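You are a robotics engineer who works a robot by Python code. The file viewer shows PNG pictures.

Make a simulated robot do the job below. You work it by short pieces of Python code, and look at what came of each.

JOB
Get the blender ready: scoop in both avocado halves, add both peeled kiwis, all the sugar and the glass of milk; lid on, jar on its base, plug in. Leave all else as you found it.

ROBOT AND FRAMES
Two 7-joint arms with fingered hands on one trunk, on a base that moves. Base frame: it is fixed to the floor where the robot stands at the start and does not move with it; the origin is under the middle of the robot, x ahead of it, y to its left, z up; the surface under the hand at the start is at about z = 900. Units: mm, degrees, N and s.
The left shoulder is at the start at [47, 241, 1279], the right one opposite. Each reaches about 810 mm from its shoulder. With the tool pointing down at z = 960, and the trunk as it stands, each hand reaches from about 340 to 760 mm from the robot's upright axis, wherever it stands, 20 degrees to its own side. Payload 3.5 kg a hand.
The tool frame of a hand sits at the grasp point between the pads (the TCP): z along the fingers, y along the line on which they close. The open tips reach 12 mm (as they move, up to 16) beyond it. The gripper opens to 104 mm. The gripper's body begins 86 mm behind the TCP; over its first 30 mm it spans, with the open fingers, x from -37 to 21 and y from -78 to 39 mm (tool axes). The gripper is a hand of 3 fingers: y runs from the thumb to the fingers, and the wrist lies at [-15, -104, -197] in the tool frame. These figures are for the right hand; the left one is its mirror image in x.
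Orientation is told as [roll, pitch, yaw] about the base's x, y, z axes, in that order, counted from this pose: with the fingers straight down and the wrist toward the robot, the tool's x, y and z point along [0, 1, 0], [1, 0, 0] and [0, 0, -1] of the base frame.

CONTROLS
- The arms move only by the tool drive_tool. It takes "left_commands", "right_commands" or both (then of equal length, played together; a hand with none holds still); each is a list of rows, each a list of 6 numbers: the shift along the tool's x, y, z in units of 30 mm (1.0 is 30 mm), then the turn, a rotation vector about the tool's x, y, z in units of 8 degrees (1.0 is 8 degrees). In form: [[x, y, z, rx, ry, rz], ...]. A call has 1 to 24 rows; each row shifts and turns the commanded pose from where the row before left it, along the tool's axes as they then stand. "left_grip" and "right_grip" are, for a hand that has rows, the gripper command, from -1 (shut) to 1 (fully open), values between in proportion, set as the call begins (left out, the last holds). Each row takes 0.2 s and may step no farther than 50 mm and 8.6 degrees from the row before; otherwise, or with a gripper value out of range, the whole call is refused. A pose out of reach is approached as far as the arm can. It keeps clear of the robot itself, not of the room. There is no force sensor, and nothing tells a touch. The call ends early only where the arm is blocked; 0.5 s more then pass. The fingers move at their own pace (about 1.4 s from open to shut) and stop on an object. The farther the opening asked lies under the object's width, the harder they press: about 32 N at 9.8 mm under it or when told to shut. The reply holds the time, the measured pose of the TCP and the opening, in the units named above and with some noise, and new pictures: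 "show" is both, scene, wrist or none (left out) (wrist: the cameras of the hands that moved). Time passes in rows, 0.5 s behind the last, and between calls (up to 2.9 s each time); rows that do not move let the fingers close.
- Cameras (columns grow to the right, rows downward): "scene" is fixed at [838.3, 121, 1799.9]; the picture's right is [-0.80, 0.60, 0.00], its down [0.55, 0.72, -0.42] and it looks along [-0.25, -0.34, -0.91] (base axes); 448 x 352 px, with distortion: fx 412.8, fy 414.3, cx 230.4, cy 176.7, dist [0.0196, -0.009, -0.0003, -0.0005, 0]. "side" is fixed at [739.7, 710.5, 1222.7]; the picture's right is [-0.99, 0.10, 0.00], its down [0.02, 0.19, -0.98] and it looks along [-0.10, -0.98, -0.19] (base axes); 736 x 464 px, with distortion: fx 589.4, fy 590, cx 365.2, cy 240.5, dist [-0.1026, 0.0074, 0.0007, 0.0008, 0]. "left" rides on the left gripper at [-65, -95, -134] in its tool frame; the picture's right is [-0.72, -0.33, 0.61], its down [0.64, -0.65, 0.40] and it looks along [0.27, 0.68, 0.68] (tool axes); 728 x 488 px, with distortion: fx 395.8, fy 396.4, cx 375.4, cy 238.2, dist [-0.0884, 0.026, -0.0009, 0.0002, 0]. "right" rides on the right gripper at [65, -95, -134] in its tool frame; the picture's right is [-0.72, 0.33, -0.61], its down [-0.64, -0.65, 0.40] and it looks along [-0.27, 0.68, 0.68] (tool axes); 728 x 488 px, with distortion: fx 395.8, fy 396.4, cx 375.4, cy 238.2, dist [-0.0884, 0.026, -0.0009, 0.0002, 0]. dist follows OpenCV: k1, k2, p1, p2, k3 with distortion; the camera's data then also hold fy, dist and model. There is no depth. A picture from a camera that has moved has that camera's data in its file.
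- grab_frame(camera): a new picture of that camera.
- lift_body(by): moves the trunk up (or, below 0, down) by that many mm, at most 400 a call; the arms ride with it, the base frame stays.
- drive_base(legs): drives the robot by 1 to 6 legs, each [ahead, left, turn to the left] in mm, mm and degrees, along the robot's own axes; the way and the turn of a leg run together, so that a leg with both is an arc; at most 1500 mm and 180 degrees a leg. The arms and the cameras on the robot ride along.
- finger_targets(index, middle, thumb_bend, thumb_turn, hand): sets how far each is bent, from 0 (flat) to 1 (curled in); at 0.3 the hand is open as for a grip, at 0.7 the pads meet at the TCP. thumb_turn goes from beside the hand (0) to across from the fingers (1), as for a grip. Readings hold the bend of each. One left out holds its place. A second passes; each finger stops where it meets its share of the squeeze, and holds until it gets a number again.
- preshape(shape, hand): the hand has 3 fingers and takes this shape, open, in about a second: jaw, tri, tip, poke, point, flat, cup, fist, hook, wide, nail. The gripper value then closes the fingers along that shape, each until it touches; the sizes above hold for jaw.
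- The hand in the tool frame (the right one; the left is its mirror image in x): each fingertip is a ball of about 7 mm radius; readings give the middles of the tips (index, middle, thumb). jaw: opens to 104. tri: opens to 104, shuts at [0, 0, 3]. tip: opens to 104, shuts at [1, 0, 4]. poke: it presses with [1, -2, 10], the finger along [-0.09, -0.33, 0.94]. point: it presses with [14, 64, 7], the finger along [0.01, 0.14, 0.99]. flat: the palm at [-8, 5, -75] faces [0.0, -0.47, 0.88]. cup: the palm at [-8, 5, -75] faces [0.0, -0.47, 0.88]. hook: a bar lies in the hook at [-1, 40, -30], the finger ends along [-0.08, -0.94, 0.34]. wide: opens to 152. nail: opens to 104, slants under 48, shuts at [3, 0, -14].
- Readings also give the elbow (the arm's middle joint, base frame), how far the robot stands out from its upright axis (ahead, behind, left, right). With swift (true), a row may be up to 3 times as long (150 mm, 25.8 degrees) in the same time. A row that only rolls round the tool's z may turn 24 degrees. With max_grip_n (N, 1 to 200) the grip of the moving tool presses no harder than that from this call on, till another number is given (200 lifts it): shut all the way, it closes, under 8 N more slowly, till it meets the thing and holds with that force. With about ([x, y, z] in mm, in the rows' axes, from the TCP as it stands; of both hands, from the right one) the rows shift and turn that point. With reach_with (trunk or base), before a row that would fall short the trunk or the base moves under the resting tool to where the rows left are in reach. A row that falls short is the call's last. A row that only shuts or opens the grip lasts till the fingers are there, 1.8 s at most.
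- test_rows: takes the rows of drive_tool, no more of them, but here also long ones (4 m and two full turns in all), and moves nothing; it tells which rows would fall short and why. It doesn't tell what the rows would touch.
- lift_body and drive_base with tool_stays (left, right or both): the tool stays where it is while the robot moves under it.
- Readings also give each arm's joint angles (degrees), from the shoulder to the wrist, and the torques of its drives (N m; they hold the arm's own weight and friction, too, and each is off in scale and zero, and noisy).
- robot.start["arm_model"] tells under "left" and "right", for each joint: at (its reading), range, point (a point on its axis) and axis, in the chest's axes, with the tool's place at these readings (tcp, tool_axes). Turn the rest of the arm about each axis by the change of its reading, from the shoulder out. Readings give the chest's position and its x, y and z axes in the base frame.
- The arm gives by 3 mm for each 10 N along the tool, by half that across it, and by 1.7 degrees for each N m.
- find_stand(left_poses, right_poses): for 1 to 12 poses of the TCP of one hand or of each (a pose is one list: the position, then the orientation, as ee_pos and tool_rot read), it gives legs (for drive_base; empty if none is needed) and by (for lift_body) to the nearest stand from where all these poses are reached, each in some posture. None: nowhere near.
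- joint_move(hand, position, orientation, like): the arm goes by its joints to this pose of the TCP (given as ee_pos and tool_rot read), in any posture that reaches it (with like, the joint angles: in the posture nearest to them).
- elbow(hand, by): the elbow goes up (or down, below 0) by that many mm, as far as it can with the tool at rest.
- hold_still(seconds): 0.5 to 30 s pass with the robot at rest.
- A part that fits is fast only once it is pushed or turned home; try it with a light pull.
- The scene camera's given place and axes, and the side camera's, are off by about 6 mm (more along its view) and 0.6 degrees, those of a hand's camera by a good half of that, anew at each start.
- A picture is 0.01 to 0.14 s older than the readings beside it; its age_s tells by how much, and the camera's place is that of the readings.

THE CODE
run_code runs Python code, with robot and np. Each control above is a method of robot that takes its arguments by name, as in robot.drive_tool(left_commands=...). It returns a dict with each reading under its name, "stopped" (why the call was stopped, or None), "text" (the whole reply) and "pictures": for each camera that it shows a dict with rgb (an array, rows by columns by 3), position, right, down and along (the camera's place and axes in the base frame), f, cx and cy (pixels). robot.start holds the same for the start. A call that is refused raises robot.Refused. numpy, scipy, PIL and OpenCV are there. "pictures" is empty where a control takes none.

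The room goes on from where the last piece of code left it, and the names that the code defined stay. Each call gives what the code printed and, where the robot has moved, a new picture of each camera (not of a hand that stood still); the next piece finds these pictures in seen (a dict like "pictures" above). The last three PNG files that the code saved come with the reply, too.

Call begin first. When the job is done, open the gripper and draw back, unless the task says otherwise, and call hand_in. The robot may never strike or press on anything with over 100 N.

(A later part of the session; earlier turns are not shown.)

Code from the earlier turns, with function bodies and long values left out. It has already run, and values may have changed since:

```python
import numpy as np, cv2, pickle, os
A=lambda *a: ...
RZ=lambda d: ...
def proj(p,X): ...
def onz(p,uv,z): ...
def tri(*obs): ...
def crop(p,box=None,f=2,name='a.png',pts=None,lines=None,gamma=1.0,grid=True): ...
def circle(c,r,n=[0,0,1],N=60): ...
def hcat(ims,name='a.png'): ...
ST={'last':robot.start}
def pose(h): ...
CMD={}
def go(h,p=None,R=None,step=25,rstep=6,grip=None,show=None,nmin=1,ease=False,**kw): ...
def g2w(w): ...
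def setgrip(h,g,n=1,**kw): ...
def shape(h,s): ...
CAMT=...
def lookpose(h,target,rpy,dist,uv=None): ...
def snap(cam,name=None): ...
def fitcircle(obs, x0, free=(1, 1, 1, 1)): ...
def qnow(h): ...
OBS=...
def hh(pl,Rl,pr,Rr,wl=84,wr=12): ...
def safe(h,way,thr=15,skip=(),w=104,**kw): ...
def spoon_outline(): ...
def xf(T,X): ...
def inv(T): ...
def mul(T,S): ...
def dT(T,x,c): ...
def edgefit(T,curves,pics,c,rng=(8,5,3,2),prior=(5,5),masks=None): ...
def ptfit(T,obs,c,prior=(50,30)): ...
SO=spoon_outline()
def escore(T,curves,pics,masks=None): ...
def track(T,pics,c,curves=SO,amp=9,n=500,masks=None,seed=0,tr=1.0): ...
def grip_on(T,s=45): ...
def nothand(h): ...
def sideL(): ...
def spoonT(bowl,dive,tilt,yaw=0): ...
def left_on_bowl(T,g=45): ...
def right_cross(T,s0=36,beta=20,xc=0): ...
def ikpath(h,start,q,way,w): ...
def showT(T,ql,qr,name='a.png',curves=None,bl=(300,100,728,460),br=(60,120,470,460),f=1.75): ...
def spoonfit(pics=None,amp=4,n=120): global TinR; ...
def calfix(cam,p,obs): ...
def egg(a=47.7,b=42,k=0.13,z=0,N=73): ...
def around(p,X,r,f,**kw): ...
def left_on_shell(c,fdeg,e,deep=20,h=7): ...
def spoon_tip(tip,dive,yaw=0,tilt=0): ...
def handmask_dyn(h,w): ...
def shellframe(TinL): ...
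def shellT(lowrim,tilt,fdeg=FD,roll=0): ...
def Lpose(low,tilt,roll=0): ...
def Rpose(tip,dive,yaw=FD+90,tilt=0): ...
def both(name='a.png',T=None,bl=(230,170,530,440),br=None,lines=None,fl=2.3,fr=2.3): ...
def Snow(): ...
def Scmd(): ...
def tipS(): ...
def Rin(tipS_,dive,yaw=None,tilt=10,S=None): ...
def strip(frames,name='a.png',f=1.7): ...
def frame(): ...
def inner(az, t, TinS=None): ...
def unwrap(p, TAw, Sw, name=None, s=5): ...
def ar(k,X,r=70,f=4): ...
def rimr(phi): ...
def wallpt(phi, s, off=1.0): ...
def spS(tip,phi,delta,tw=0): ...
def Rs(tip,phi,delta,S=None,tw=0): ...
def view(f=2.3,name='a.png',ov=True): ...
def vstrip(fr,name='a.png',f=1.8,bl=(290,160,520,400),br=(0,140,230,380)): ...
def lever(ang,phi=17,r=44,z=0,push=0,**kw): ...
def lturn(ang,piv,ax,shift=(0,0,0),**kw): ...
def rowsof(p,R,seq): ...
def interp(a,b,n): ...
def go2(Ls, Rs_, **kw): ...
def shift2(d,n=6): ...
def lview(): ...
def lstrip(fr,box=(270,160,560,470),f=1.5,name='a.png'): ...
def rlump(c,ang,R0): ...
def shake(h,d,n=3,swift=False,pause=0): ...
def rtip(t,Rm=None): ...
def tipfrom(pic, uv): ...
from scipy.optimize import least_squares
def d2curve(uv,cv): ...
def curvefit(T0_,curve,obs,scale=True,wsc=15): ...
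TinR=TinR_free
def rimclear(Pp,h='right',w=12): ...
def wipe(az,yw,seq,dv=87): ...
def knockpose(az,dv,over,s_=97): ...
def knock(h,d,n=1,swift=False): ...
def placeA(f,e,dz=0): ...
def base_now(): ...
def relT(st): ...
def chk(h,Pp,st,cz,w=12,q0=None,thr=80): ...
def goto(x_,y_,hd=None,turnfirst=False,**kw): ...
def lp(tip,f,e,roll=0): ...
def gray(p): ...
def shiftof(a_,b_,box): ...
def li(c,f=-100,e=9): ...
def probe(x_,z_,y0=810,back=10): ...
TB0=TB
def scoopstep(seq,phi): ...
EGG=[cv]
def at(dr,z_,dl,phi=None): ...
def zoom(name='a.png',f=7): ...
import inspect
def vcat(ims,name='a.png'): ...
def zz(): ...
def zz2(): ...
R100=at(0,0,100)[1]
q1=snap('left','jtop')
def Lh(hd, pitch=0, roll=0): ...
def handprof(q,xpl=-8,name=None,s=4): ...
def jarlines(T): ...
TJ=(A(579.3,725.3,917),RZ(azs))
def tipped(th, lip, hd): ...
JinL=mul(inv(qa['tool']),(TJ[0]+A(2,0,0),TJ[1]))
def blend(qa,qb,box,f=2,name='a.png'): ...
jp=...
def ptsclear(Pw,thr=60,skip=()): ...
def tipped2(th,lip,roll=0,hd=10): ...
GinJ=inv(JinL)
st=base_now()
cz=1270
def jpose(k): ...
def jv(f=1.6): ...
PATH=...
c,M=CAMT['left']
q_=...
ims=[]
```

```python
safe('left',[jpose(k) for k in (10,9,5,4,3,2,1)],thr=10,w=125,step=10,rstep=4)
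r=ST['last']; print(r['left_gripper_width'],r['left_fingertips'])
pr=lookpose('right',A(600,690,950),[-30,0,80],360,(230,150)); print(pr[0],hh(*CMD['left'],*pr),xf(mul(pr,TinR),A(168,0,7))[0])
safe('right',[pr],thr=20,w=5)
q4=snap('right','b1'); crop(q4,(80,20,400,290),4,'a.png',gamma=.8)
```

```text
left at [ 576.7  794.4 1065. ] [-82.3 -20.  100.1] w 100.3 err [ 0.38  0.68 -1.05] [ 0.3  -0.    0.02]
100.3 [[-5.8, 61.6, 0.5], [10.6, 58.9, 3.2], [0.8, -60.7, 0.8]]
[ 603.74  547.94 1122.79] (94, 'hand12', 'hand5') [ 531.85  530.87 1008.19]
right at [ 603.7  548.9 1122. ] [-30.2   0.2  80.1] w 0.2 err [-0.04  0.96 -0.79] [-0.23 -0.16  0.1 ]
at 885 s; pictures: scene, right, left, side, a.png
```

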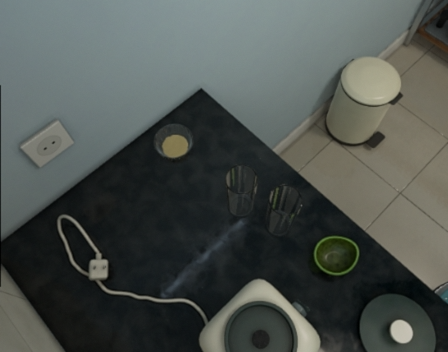

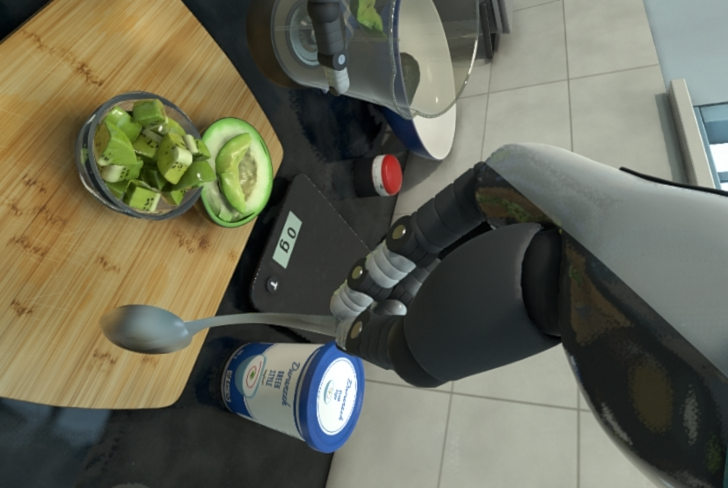

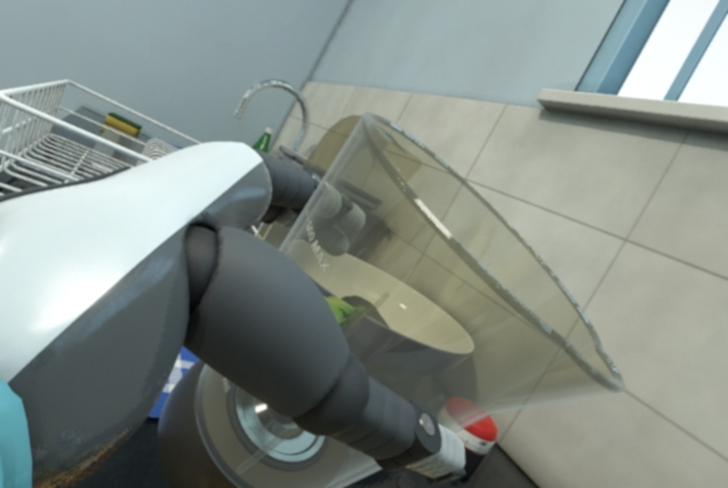

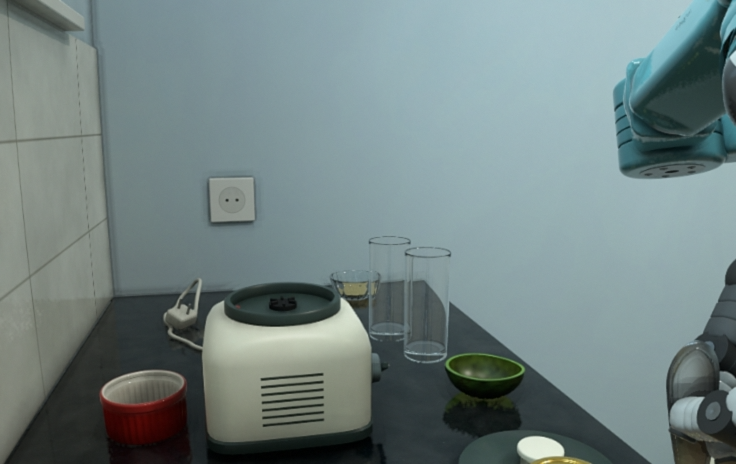

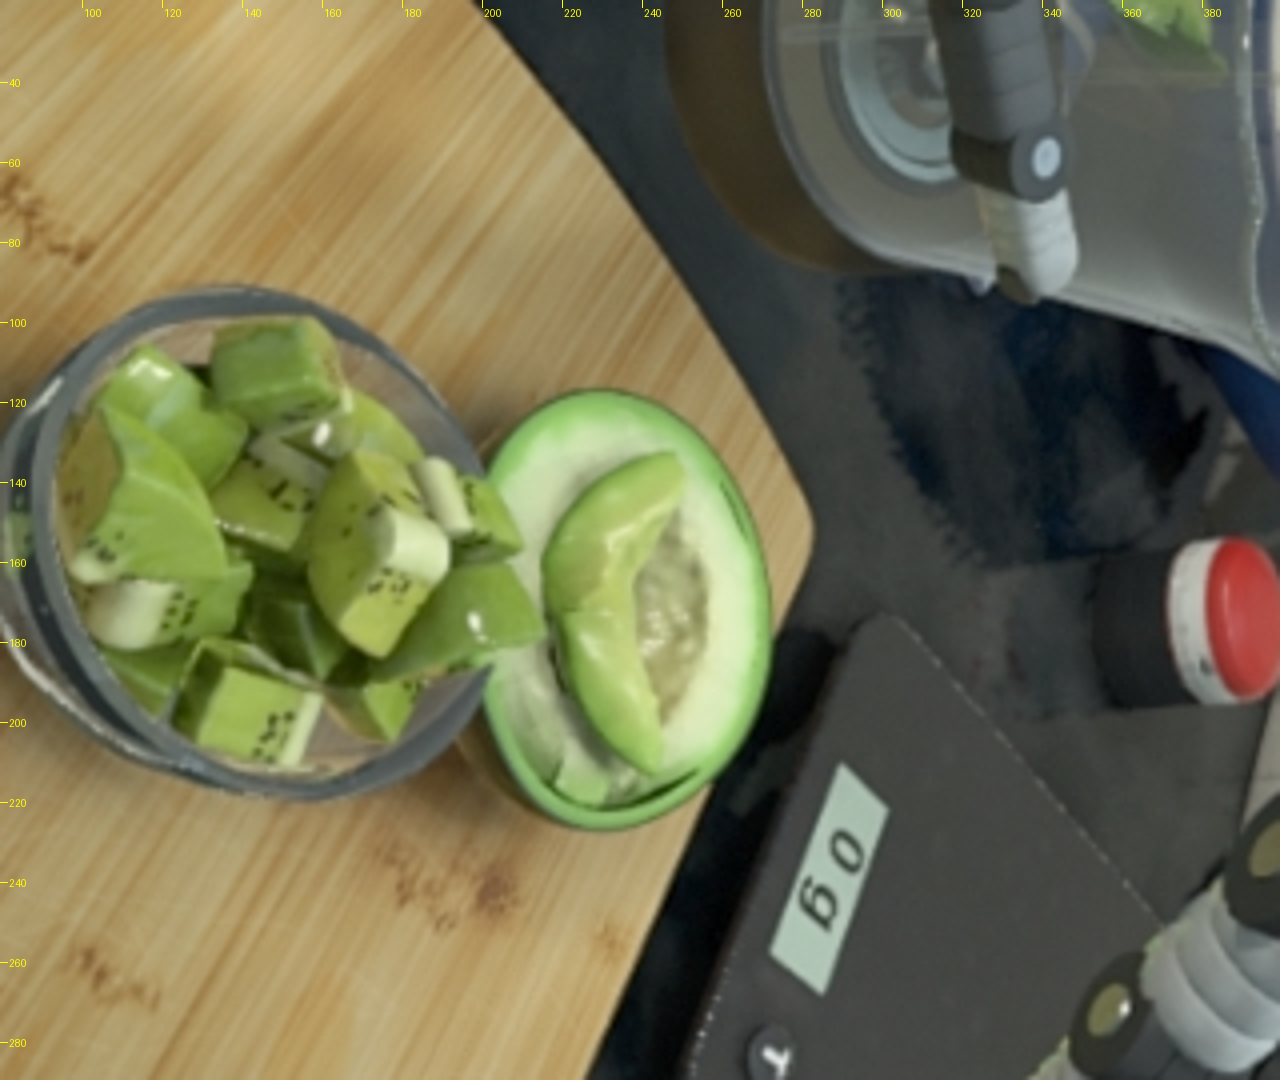

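```python
cB=onz(q4,(233,172),952); print('B approx',cB)
OBS['avoB']=(cB[0],cB[1],48,970)
# lump 1 azimuth from the top view
for uv in ((362,230),(385,235),(424,268),(412,297)):
    p=onz(q1,uv,980)-A(579.3,725.3,0); print(uv,np.hypot(p[0],p[1]).round(),np.degrees(np.arctan2(p[1],p[0])).round())
Tj=tipped2(70,(590,700,1070),5); pl=mul(Tj,GinJ); print(pl[0],chk('left',pl,st,cz,w=125),ptsclear(xf(Tj,jp)))
L1=xf(Tj,A(-65,0,62))[0]; print('lump',L1)
for rpy in ([-30,0,80],[-20,0,80],[-30,10,80],[-20,10,70],[-30,15,90],[-10,10,60]):
    pr=lookpose('right',L1,rpy,290,(260,110)); c,M=CAMT['right']; Ts=mul(pr,TinR)
    print(rpy,pr[0].round(),'cam',(pr[0]+pr[1]@c).round(),'tip',xf(Ts,A(168,0,7))[0].round(),chk('right',pr,st,cz,w=5),hh(*pl,*pr))
```

```text
B approx [611.06 678.27 952.  ]
(362, 230) 71.0 58.0
(385, 235) 51.0 63.0
(424, 268) 38.0 120.0
(412, 297) 64.0 122.0
[ 576.63  776.21 1109.39] ([39, 19, -73, 95, -88, -95, 114], 0.0, {'counter': (52, 'hand0'), 'kbowl': (37, 'hand12'), 'avoB': (71, 'hand11')}) {'zmin': 1022}
lump [ 553.52  844.22 1150.17]
[-30, 0, 80] [ 593.  718. 1254.] cam [ 455.  646. 1338.] tip [ 521.  701. 1139.] ([101, 8, -66, 85, 66, -78, -7], 0.0, {}) (89, 'hand7', 'hand8')
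[-20, 0, 80] [ 610.  715. 1242.] cam [ 488.  640. 1345.] tip [ 519.  701. 1141.] ([100, 7, -65, 74, 75, -77, -13], 0.0, {}) (87, 'hand8', 'hand8')
[-30, 10, 80] [ 597.  738. 1273.] cam [ 461.  681. 1372.] tip [ 521.  701. 1165.] ([108, -3, -68, 67, 70, -85, -16], 0.0, {}) (97, 'hand7', 'hand8')
[-20, 10, 70] [ 593.  724. 1261.] cam [ 466.  689. 1379.] tip [ 495.  710. 1166.] ([107, -4, -67, 63, 73, -89, -6], 0.0, {}) (91, 'hand7', 'hand8')
[-30, 15, 90] [ 614.  758. 1281.] cam [ 491.  688. 1386.] tip [ 547.  700. 1178.] ([112, -11, -68, 47, 76, -83, -36], 0.1, {}) (102, 'hand8', 'hand8')
[-10, 10, 60] [ 583.  709. 1246.] cam [ 471.  690. 1381.] tip [ 472.  723. 1168.] ([105, -1, -65, 64, 74, -92, 7], 0.0, {}) (85, 'hand7', 'hand8')
at 885 s; pictures: none, as the robot has not moved
```

```python
spp=np.vstack([c[::3] for c in SO])
def jarsd(Tj,Pw):
    p=xf(inv(Tj),Pw); r=np.hypot(p[:,0],p[:,1]); z=p[:,2]; rw=50+np.clip(z,0,174)/174*11
    dr=r-rw; dz=np.maximum(z-174,-z)
    d=np.where((dr>0)&(dz>0),np.hypot(dr,dz),np.maximum(dr,dz))
    dh=np.linalg.norm(np.maximum(np.abs(p-A(-82,0,106))-A(27,11,58),0),axis=1)
    return np.minimum(d,dh)
Tj=tipped2(70,(590,720,1040),5); pl=mul(Tj,GinJ); print(pl[0],chk('left',pl,st,cz,w=125),ptsclear(xf(Tj,jp)))
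L1=xf(Tj,A(-65,0,62))[0]
best=None
for rpy in ([-30,10,80],[-20,10,70],[-30,15,90],[-30,20,70],[-20,20,60]):
  for dist in (300,340):
    pr=lookpose('right',L1,rpy,dist,(260,110)); Ts=mul(pr,TinR)
    print(rpy,dist,pr[0].round(),'tip',xf(Ts,A(168,0,7))[0].round(),chk('right',pr,st,cz,w=5),hh(*pl,*pr),jarsd(Tj,xf(Ts,spp)).min().round())
```

```text
[ 576.63  796.21 1079.39] ([37, 20, -73, 91, -89, -96, 120], 0.1, {'counter': (22, 'hand0'), 'kbowl': (17, 'hand12'), 'avoB': (57, 'hand11')}) {'zmin': 992}
[-30, 10, 80] 300 [ 593.  752. 1250.] tip [ 518.  716. 1143.] ([106, -5, -69, 67, 68, -83, -14], 0.0, {}) (104, 'hand7', 'hand8') 31.0
[-30, 10, 80] 340 [ 581.  729. 1281.] tip [ 505.  693. 1173.] ([109, -1, -67, 72, 71, -87, -13], 0.0, {}) (136, 'hand7', 'hand8') 67.0
[-20, 10, 70] 300 [ 590.  739. 1239.] tip [ 492.  725. 1144.] ([105, -5, -68, 63, 70, -87, -4], 0.0, {}) (99, 'hand7', 'hand8') 32.0
[-20, 10, 70] 340 [ 578.  717. 1270.] tip [ 480.  703. 1176.] ([108, -2, -66, 67, 74, -91, -3], 0.0, {}) (132, 'hand7', 'hand8') 71.0
[-30, 15, 90] 300 [ 612.  772. 1259.] tip [ 544.  714. 1156.] ([109, -13, -69, 48, 75, -81, -35], 0.1, {}) (110, 'hand8', 'hand8') 35.0
[-30, 15, 90] 340 [ 604.  751. 1291.] tip [ 536.  693. 1188.] ([112, -9, -67, 52, 77, -85, -34], 0.0, {}) (143, 'hand7', 'hand8') 68.0
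[-30, 20, 70] 300 [ 582.  769. 1266.] tip [ 495.  730. 1169.] ([118, -21, -79, 40, 78, -88, -16], 0.2, {}) (110, 'hand7', 'hand8') 33.0
[-30, 20, 70] 340 [ 567.  755. 1301.] tip [ 481.  715. 1203.] ([118, -19, -69, 44, 71, -95, -16], 0.0, {}) (143, 'hand7', 'hand8') 69.0
[-20, 20, 60] 300 [ 578.  753. 1255.] tip [ 472.  743. 1170.] ([121, -21, -90, 33, 94, -87, -7], 0.9, {}) (103, 'hand7', 'hand8') 35.0
[-20, 20, 60] 340 [ 566.  739. 1291.] tip [ 460.  729. 1206.] ([118, -20, -68, 36, 74, -98, -7], 0.2, {}) (138, 'hand7', 'hand8') 71.0
at 885 s; pictures: none, as the robot has not moved
```

```python
Tj=tipped2(65,(590,720,1062),0); pl=mul(Tj,GinJ); L1=xf(Tj,A(-65,0,62))[0]
pr=lookpose('right',L1,[-28,12,80],330,(280,110))
safe('right',[(A(590,600,1250),CMD['right'][1]),pr],thr=20,w=5)
safe('left',[mul(tipped2(40,(590,720,1090),0),GinJ),pl],thr=15,w=125,step=10,rstep=4)
print(jarsd(Tj,xf(mul(pose('right'),TinR),spp)).min())
q5=snap('right','l1a'); uv=proj(q5,L1)[0]; crop(q5,(uv[0]-110,max(uv[1]-100,0),uv[0]+110,max(uv[1]-100,0)+200),5,'a.png',gamma=.8)
```

```text
right at [ 585.2  737.3 1275.2] [-28.2  11.9  80. ] w 0.2 err [-0.6  -0.72 -0.57] [ 0.06 -0.21  0.04]
left at [ 575.9  801.1 1093.8] [-82.3 -64.9 100.1] w 100.3 err [-0.31  1.79 -0.69] [0.19 0.05 0.  ]
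56.67059689795127
at 891 s; pictures: scene, right, left, side, a.png
```

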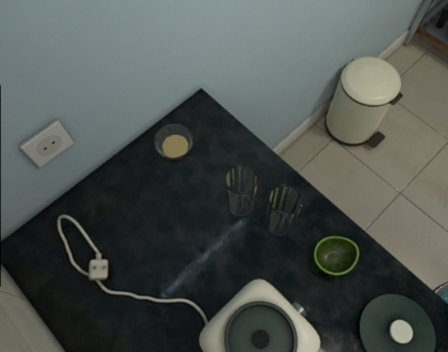

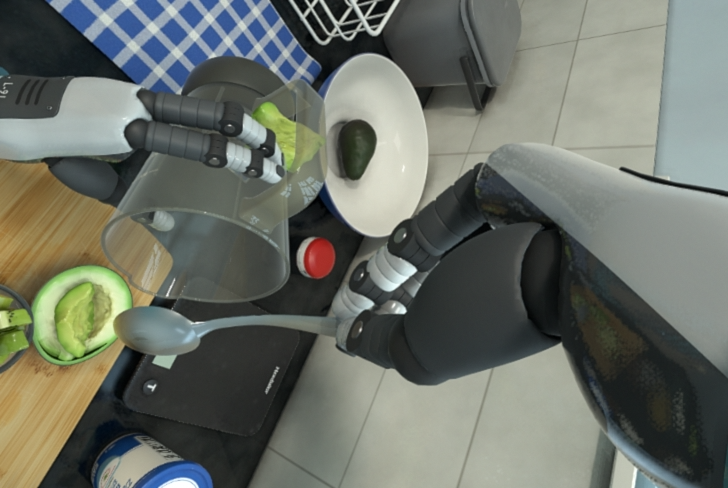

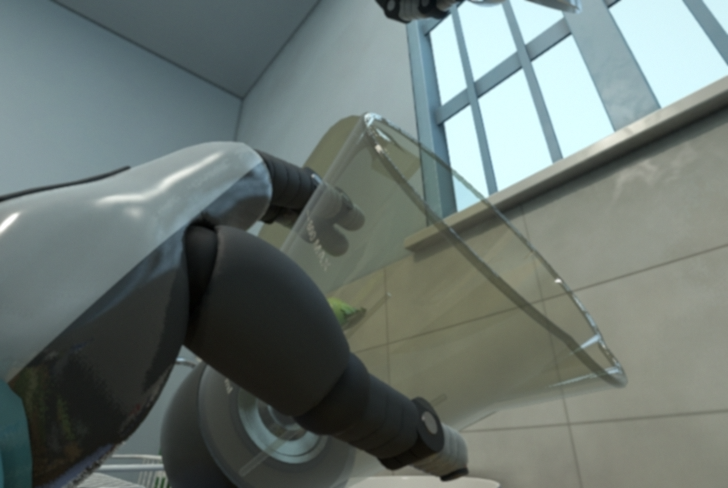

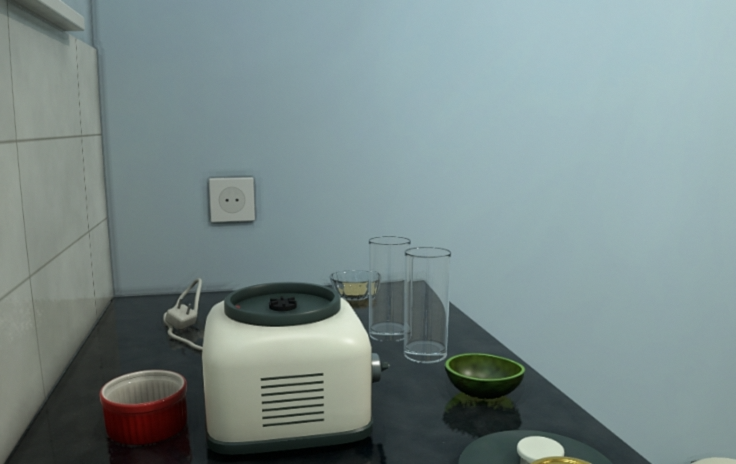

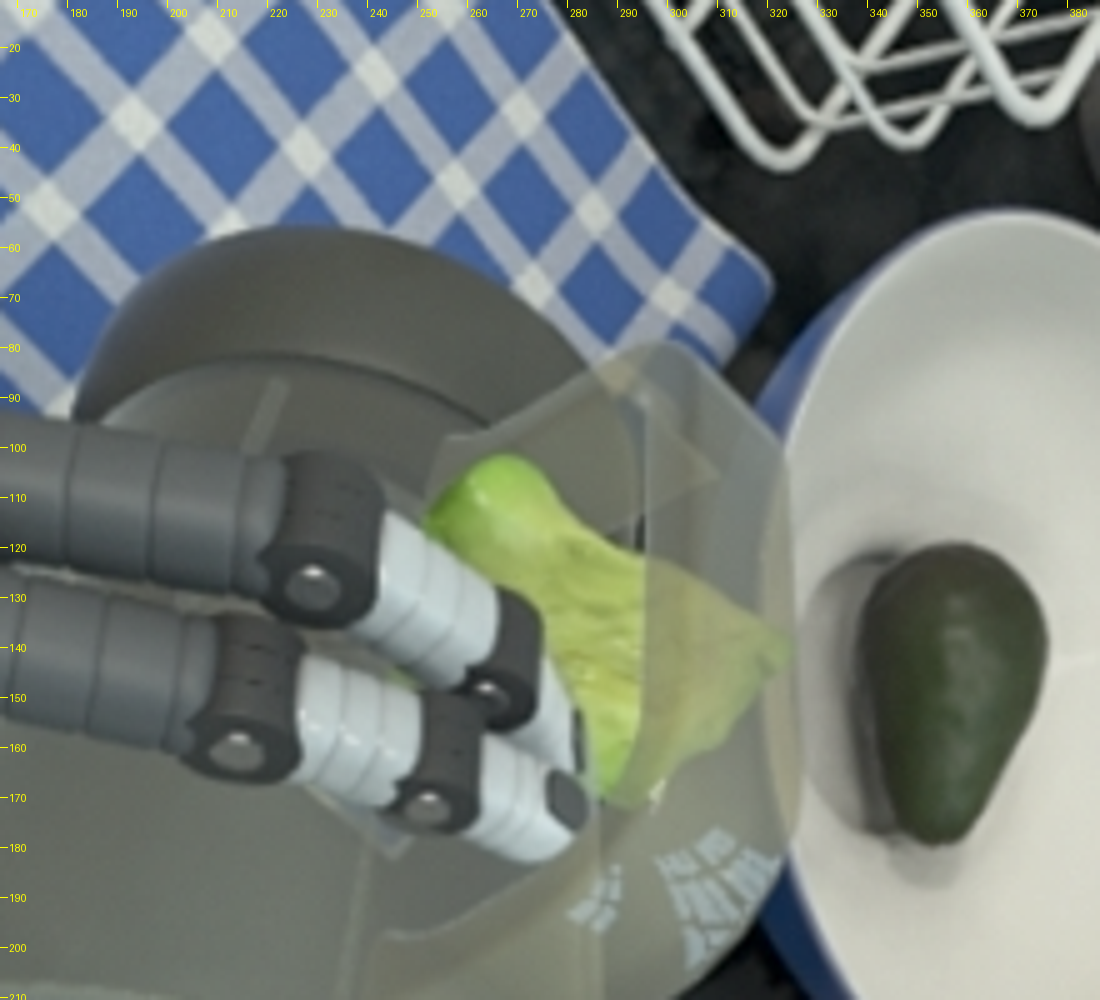

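```python
kb4=[(137,91),(100,108),(86,150),(96,190),(125,212),(160,219),(190,205),(200,135),(175,103)]
kb1=[(510,195),(522,163),(558,148),(590,160),(560,242),(530,232),(608,200)]
print(fitcircle([(q4,kb4),(q1,kb1)],[556,643,965,42]))
for z in (960,965,970):
    for q_,kb in ((q4,kb4),(q1,kb1)):
        pts=np.array([onz(q_,uv,z) for uv in kb]); Am=np.c_[2*pts[:,0],2*pts[:,1],np.ones(len(pts))]; s=np.linalg.lstsq(Am,pts[:,0]**2+pts[:,1]**2,rcond=None)[0]; print(z,s[:2].round(1),np.sqrt(s[2]+s[0]**2+s[1]**2).round(1))
for uv in ((335,365),(428,488),(195,335)): print('towel',onz(q1,uv,902).round())
crop(q5,(0,230,170,400),6,'a.png',gamma=.9)
```

```text
(obs, x0, free=(1, 1, 1, 1))
circle [551.35 626.61 962.2   41.54] rms px 1.6568610264814878
[551.35 626.61 962.2   41.54]
960 [552.5 628.3] 42.6
960 [550.5 626.3] 41.1
965 [550.8 625.3] 41.7
965 [550.8 627.9] 40.6
970 [549.1 622.3] 40.8
970 [551.2 629.4] 40.0
towel [520. 901. 902.]
towel [356. 887. 902.]
towel [ 633. 1030.  902.]
at 891 s; pictures: a.png
```

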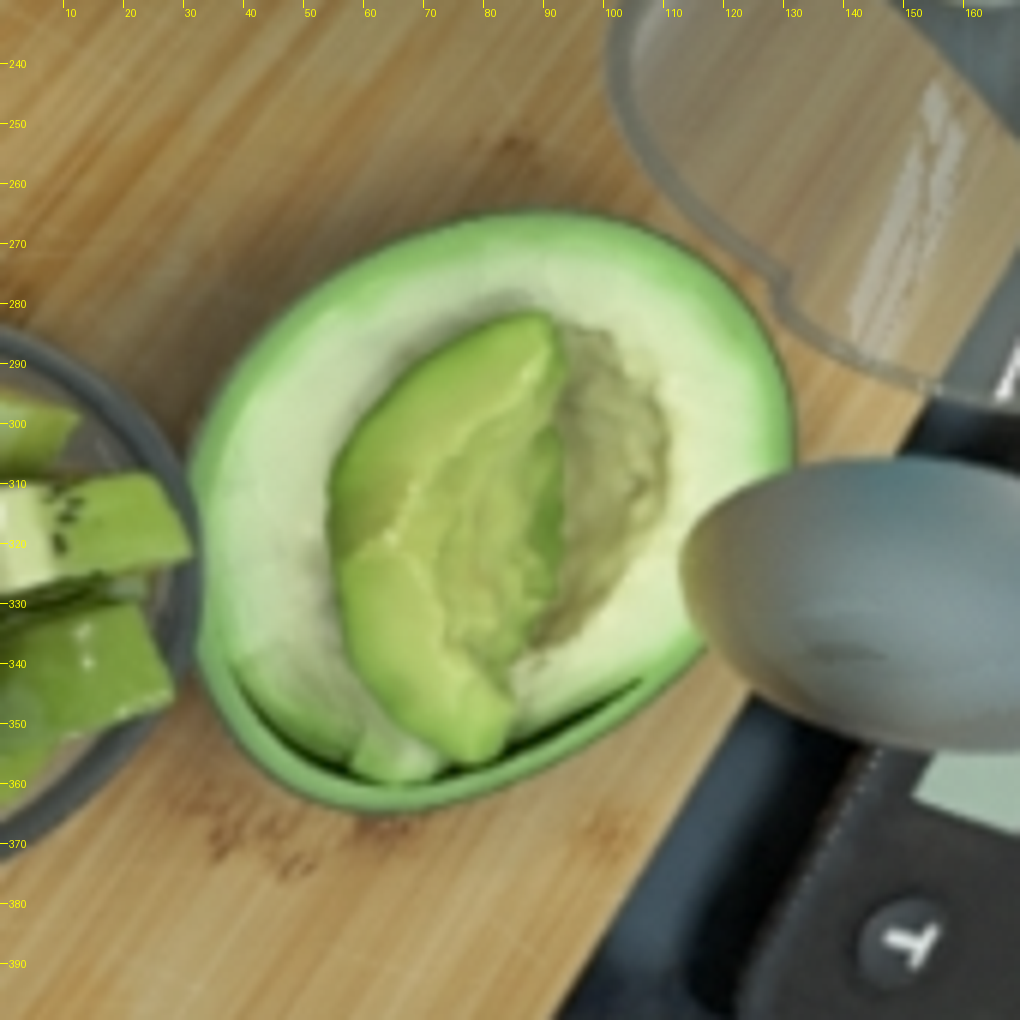

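```python
OBS['kbowl']=(551.3,626.6,43,987)
rimB4=[(229,117),(205,128),(250,124),(266,148),(272,178),(264,207),(245,224),(225,226),(208,214)]
rimB5=[(88,264),(60,273),(40,293),(32,312),(34,342),(48,360),(66,365),(90,358),(110,344),(131,305),(125,281),(108,268)]
T0_=(A(611,678,952),RZ(-77+77)@TB0[1]); 
TBn,cvB=curvefit(T0_,EGG[0],[(q4,rimB4),(q5,rimB5)],scale=False)
print(TBn[0],TBn[1])
pe=xf(TBn,EGG[0]); d=pe-TBn[0]; k=np.argmax(np.linalg.norm(d,axis=1)); print('extent',np.linalg.norm(d,axis=1).max(),np.degrees(np.arctan2(d[k,1],d[k,0])), EGG[0].min(0),EGG[0].max(0))
OBS['avoB']=(TBn[0][0],TBn[0][1],48,975)
def jup(x_,y_,z_,hd): return (A(x_,y_,z_),RZ(hd-10)@TJ[1])
q_=qnow('left')
for Tj in (jup(585,760,1020,10),jup(600,640,1020,-20),jup(610,525,1020,-50),jup(610,525,917,-50)):
    pl=mul(Tj,GinJ); q_,e_,c_=chk('left',pl,st,cz,w=125,q0=A(q_)); print(pl[0].round(),q_,e_,c_,ptsclear(xf(Tj,jp)))
prk=(A(640,360,1290),R100); print(chk('right',prk,st,cz,w=5),hh(*mul(jup(610,525,1020,-50),GinJ),*prk),jarsd(jup(610,525,1020,-50),xf(mul(prk,TinR),spp)).min())
```

```text
rms 0.99 scale [1. 1.]
[614.48 680.47 952.23] [[ 0.31  0.95 -0.11]
 [-0.95  0.3  -0.03]
 [ 0.    0.11  0.99]]
extent 47.1229269214576 -72.16279602313067 [-47.12 -38.96   0.  ] [47.12 38.96  0.  ]
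[ 585.  761. 1135.] [33, -4, -49, 105, -68, -102, 142] 0.0 {} {'kbowl': 56, 'avoB': 45, 'zmin': 1020}
[ 601.  641. 1135.] [33, -3, -55, 109, -52, -84, 140] 0.0 {} {'kbowl': 33, 'avoB': 45, 'zmin': 1020}
[ 611.  526. 1135.] [40, -1, -58, 103, -29, -61, 136] 0.0 {} {'honey': 48, 'kbowl': 41, 'zmin': 1020}
[ 611.  526. 1032.] [31, 1, -60, 91, -44, -47, 150] 0.0 {'counter': (79, 'fore0.4'), 'honey': (43, 'hand11'), 'yog': (54, 'hand8'), 'kbowl': (22, 'hand3'), 'avoB': (51, 'hand5')} {'honey': 42, 'yog': 56, 'kbowl': 23, 'avoB': 58, 'zmin': 917}
([89, 74, -58, 123, 59, -52, -4], 0.0, {}) (189, 'hand12', 'hand12') 71.11142223520494
at 891 s; pictures: none, as the robot has not moved
```

```python
safe('right',[(A(620,560,1300),R100),prk],thr=20,w=5)
safe('left',[mul(tipped2(35,(590,720,1130),0),GinJ)]+[mul(Tj,GinJ) for Tj in (jup(585,760,1020,10),jup(600,640,1020,-20),jup(610,525,1020,-50),jup(610,525,960,-50))],thr=15,w=125,step=15,rstep=4)
q6=snap('left','jar6'); qs=snap('side')
hcat([crop(q6,(140,90,660,488),1.6,None,gamma=.7,lines=jarlines(mul(q6['tool'],JinL)))],'a.png')
```

```text
right at [ 639.4  359.9 1289.3] [-48.1 -21.2  61.7] w 0.2 err [-0.6 -0.1 -0.7] [ 0.11  0.03 -0.17]
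left at [ 610.5  527.3 1073.3] [-81.9   0.1  40. ] w 100.6 err [-0.75  1.51 -1.47] [ 0.37  0.06 -0.06]
at 903 s; pictures: scene, right, left, side, a.png
```

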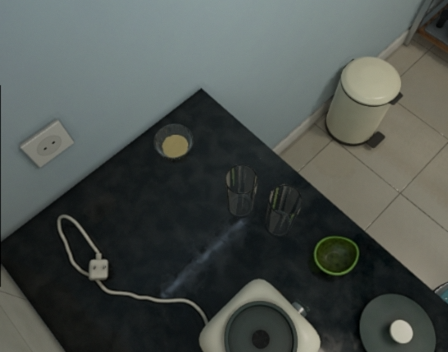

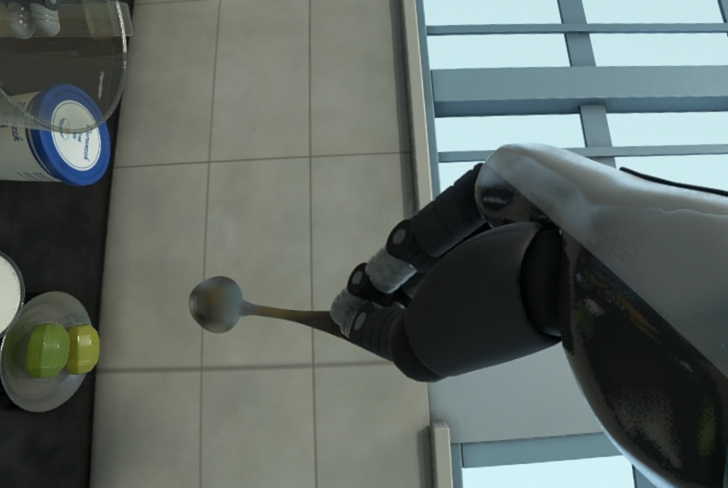

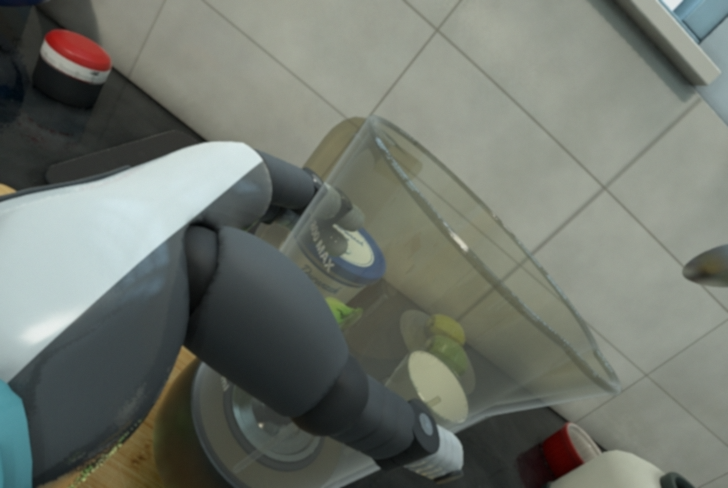

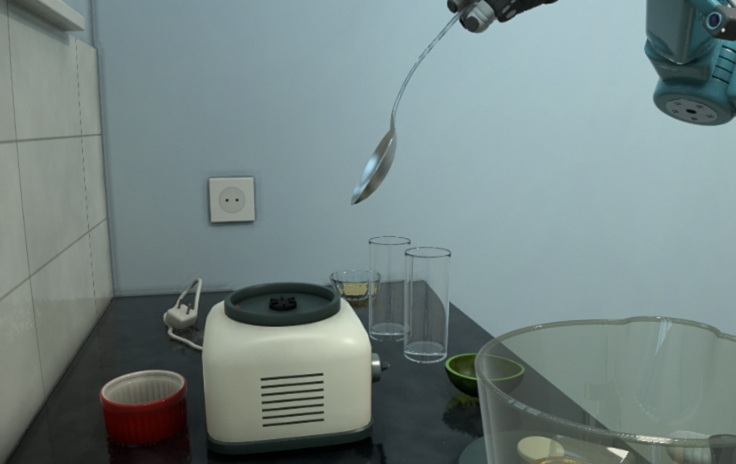

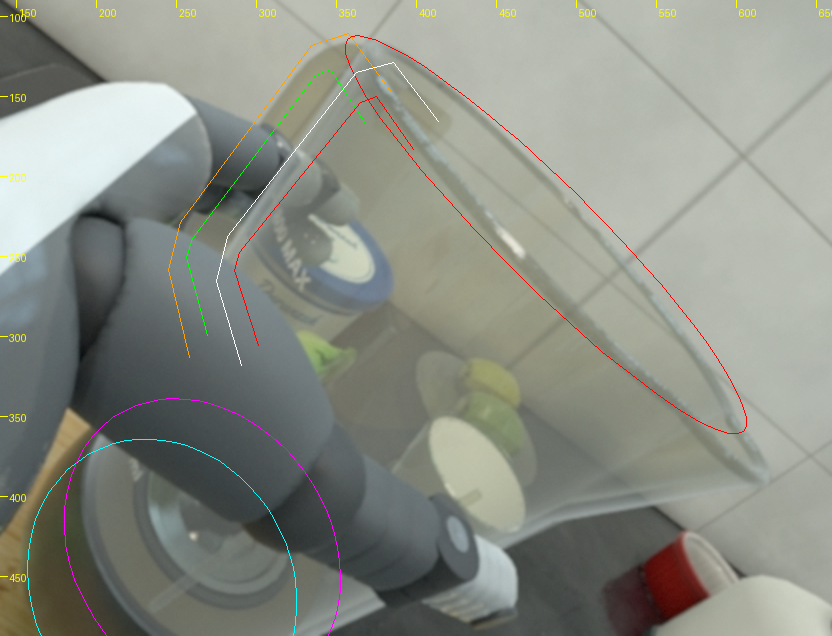

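```python
r=ST['last']; print(r['right_gripper_width'],r['right_fingertips'],r['right_bend'])
qr=snap('right'); qs=snap('side')
hcat([crop(qr,(170,200,470,400),3,None,gamma=.7),crop(qs,(330,0,570,220),2.73,None,gamma=.7)],'a.png')
tp=tri((qr,(190,300)),(qs,(352,204))); print(tp, xf(inv(qr['tool']),tp[0])[0], xf(TinR,A(168,0,7.7))[0])
```

```text
0.2 [[7.2, 0.1, 3.5], [-9.1, 2.6, 2.6], [1.2, -2.6, 1.0]] [0.71, 0.71, 0.73, 1.0]
(array([ 715.62,  385.82, 1174.15]), [1.9, 1.9]) [ 60.29  13.32 126.14] [116.17 -28.61  65.42]
at 903 s; pictures: a.png
```

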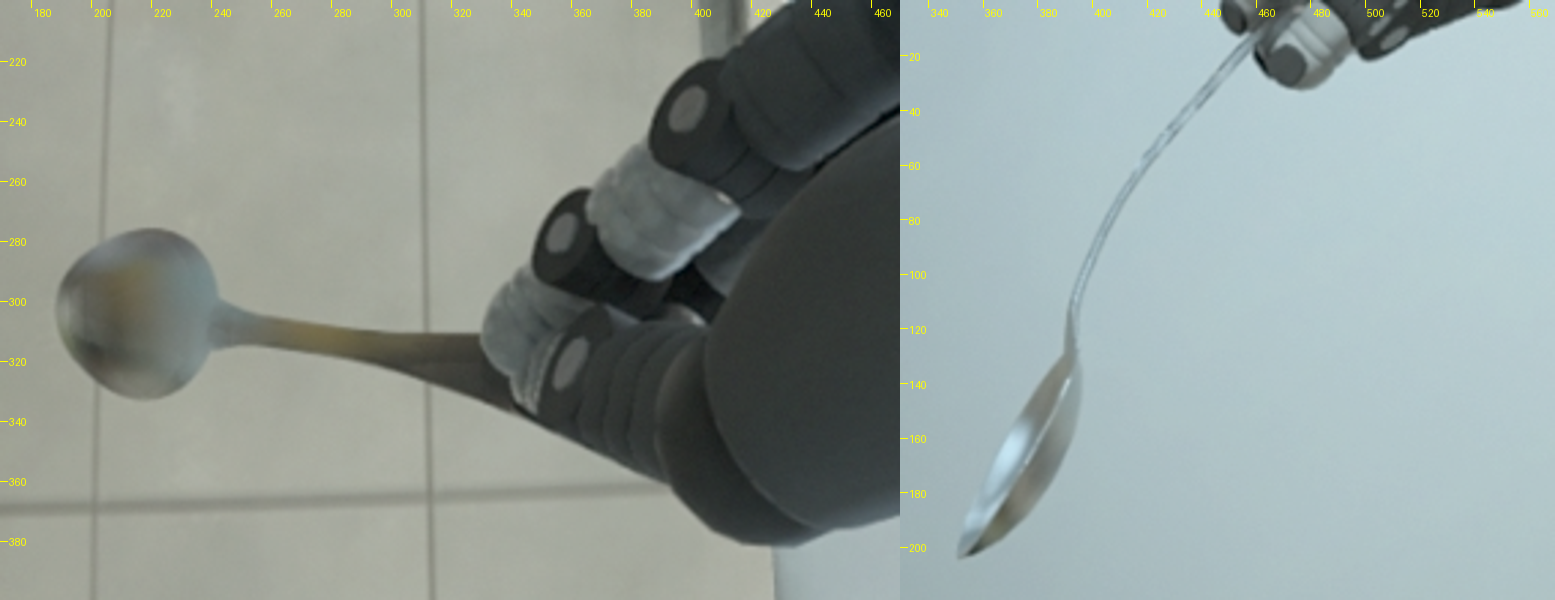

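```python
p,R=CMD['right']
safe('right',[(p+A(-35,-75,-60),R),(p+A(-35,-75,-225),R)],thr=20,w=5,step=18,ease=True)
def jfit(q,rim,foot):
    global JinL
    T0=mul(q['tool'],JinL)
    def f_(v):
        Tt=dT(T0,np.r_[v,0],A(0,0,115))
        return np.r_[d2curve(np.array(rim,float),proj(q,xf(Tt,circle(A(0,0,174),60.3)))),d2curve(np.array(foot,float),proj(q,xf(Tt,circle(A(0,0,0),50)))),v*0.05]
    s=least_squares(f_,np.zeros(5)); print(s.x.round(1),np.sqrt(np.mean(s.fun**2))); return dT(T0,np.r_[s.x,0],A(0,0,115))
Tj=jfit(q6,[(370,118),(372,135),(400,176),(458,240),(510,292),(555,332),(390,122),(440,156),(495,208),(550,272),(585,320)],[(154,440),(158,410),(160,470)])
print(Tj[0],Tj[1][:,2])
```

```text
right at [ 604.6  285.7 1065.4] [-48.1 -21.2  61.6] w 0.2 err [-0.4  0.7  0.4] [ 0.11  0.03 -0.27]
[ 3.9 -0.2 -0.5  1.8  1.1] 1.0400044261348893
[610.72 530.12 958.8 ] [ 0.02 -0.04  1.  ]
at 909 s; pictures: scene, right, side
```

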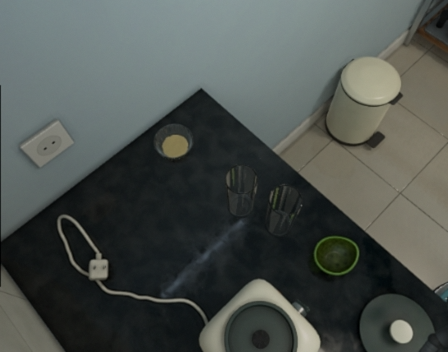

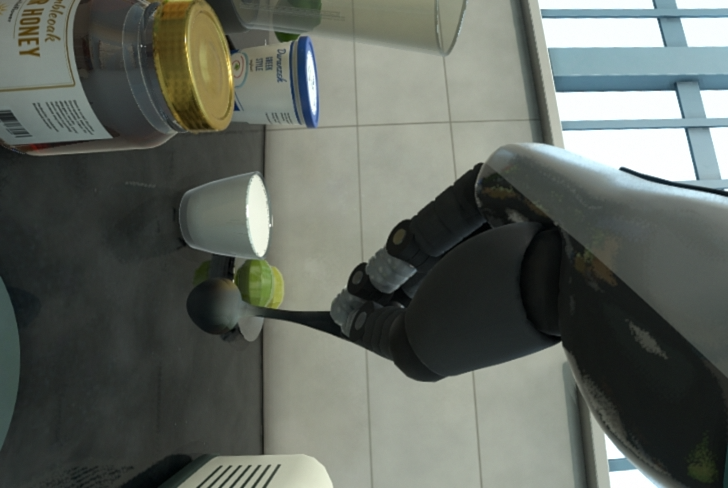

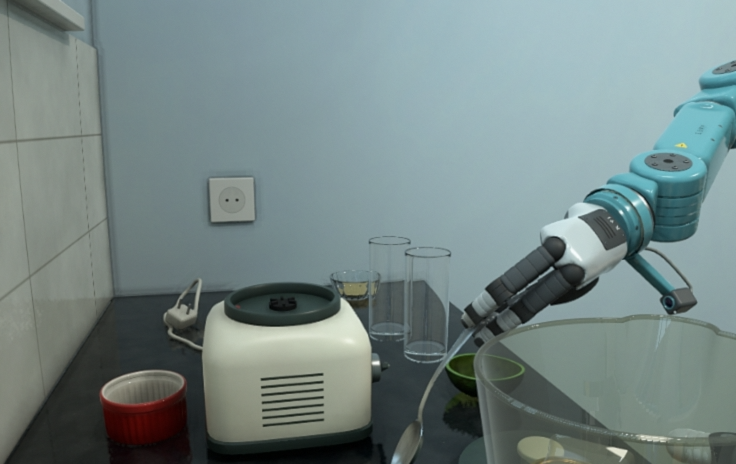

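```python
JinL=mul(inv(q6['tool']),Tj); GinJ=inv(JinL)
def jl(z): return mul(jup(610,527,z,-50),GinJ)
go('left',*jl(930),step=8,rstep=2)
for z in (922,919,917,915):
    go('left',*jl(z),step=3); r=ST['last']; print(z,mul(pose('left'),JinL)[0],r['left_joint torques'])
```

```text
left at [ 606.1  529.6 1044.5] [-84.    0.5  39.9] w 100.6 err [-1.23  1.57 -0.72] [ 0.33  0.14 -0.15]
left at [ 606.8  528.1 1036.3] [-84.    0.5  39.9] w 100.6 err [-0.53  0.07 -0.92] [ 0.33  0.14 -0.15]
922 [609.19 527.73 921.07] [11.62, -6.64, 3.68, 7.02, -1.45, 0.86, 0.04]
left at [ 607.  530. 1033.] [-84.    0.5  39.9] w 100.6 err [-0.33  1.97 -1.22] [ 0.33  0.14 -0.15]
919 [609.39 529.63 917.77] [11.05, -5.73, 3.79, 6.4, -1.33, 0.82, 0.0]
left at [ 605.6  527.7 1032.7] [-84.1   0.5  39.9] w 100.6 err [-1.73 -0.33  0.48] [ 0.25  0.07 -0.15]
917 [608.12 527.17 917.48] [10.25, -5.55, 3.03, 5.66, -0.97, 0.67, -0.04]
left at [ 604.9  528.3 1032.2] [-84.2   0.3  39.7] w 100.6 err [-2.43  0.27  1.98] [ 0.31 -0.14 -0.35]
915 [607.86 527.87 916.99] [8.99, -3.9, 3.24, 4.73, -0.71, 0.32, -0.11]
at 912 s; pictures: scene, left, side
```

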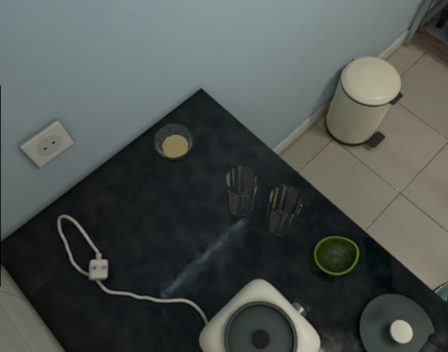

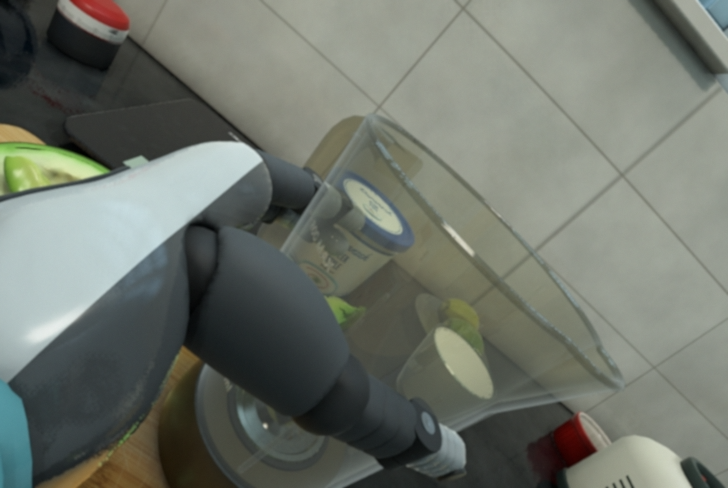

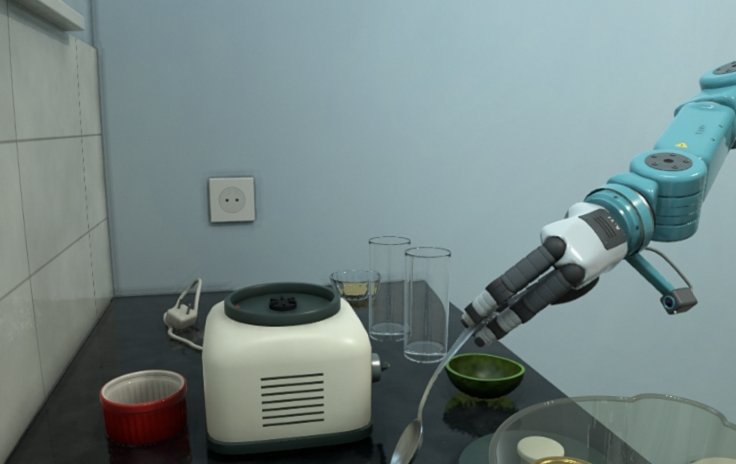

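```python
for w in (112,122,132): setgrip('left',w/76-1,1)
p,R=CMD['left']; go('left',p-R[:,2]*40+A(0,0,3),R,step=10); go('left',p-R[:,2]*85+A(0,0,12),R,step=15)
TJ2=jup(608.5,528,917,-50); q7=snap('left')
J=A(608.5,528,1091); Jc=A(608.5,528,0); OBS['jar']=(608.5,528,66,1093); OBS['jarh']=(608.5+70,528+70,20,1085)
go('left',CMD['left'][0]+A(-10,10,110),R,step=25)
crop(q7,(140,90,700,488),1.6,'a.png',gamma=.7,lines=jarlines(TJ2))
qr=snap('right'); qs=snap('side'); qc=snap('scene')
print(SO[0][::6], SO[1][::6])
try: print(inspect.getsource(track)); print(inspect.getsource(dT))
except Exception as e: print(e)
```

```text
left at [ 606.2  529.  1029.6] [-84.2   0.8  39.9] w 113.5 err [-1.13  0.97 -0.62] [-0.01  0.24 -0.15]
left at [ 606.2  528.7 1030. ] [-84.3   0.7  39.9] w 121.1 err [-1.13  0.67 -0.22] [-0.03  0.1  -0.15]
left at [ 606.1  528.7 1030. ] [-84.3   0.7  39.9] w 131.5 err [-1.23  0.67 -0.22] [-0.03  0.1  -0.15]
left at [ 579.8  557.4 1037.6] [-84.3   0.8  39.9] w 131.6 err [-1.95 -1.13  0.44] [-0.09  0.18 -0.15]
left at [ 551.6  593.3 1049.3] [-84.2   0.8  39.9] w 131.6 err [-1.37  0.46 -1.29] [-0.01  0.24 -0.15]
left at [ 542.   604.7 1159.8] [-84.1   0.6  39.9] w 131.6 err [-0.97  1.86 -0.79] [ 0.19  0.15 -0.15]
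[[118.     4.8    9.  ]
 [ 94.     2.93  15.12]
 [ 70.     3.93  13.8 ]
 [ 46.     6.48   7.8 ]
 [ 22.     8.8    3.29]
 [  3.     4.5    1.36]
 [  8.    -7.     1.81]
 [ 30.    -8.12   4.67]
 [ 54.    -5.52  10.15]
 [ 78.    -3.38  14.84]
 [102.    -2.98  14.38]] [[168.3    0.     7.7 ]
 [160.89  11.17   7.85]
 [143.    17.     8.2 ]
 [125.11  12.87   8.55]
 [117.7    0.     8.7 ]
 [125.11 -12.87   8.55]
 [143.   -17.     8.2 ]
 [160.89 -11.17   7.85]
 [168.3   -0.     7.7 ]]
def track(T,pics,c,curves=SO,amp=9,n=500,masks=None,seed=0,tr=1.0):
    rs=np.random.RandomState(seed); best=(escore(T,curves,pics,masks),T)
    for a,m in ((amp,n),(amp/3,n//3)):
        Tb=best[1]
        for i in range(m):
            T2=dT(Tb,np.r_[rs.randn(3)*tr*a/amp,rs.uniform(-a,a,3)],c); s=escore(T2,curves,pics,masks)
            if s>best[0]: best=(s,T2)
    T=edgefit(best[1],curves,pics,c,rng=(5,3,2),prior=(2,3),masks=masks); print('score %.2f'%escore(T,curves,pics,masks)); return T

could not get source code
at 919 s; pictures: scene, left, side, a.png
```

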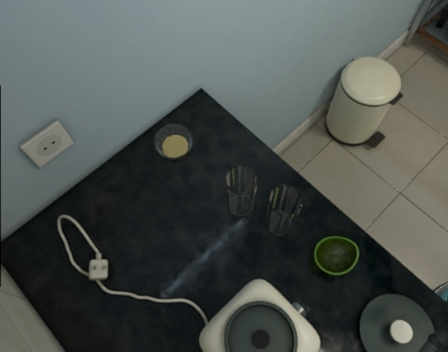

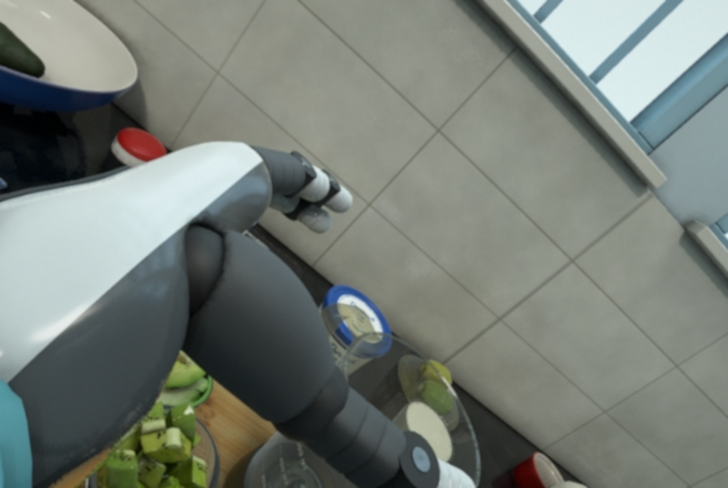

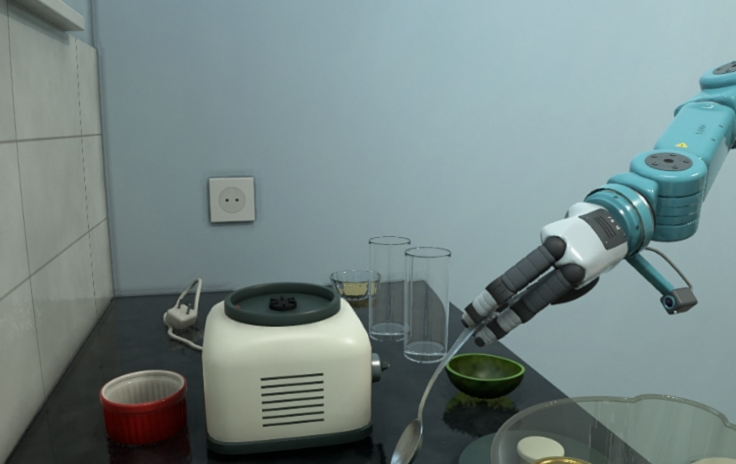

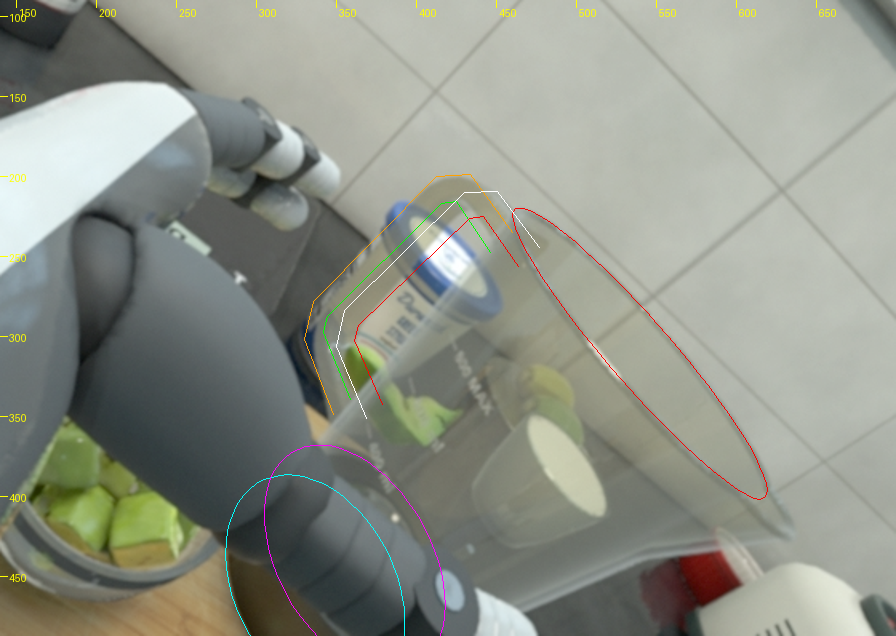

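```python
p,R=CMD['right']
safe('right',[(p+A(0,30,100),R),(A(610,360,1260),R)],thr=20,w=5,step=18,ease=True)
shape('left','tri'); setgrip('left',g2w(40) if 0 else 40/52-1,1)
qr=snap('right'); qs=snap('side')
hcat([crop(qr,(170,200,470,400),3,None,gamma=.7),crop(qs,(350,20,610,270),2.4,None,gamma=.7)],'a.png')
print('old normal',TinR[1][:,2],'old axis',TinR[1][:,0]); TinR_old=TinR
```

```text
right at [ 606.9  360.7 1258.6] [-47.9 -21.2  61.6] w 0.2 err [-3.1  0.7 -1.4] [ 0.2   0.2  -0.19]
left at [ 541.5  604.8 1160.9] [-84.3   0.7  39.8] w 36.9 err [-1.47  1.96  0.31] [-0.03  0.1  -0.25]
old normal [0.18 0.98 0.12] old axis [ 0.87 -0.22  0.45]
at 928 s; pictures: scene, right, left, side, a.png
```

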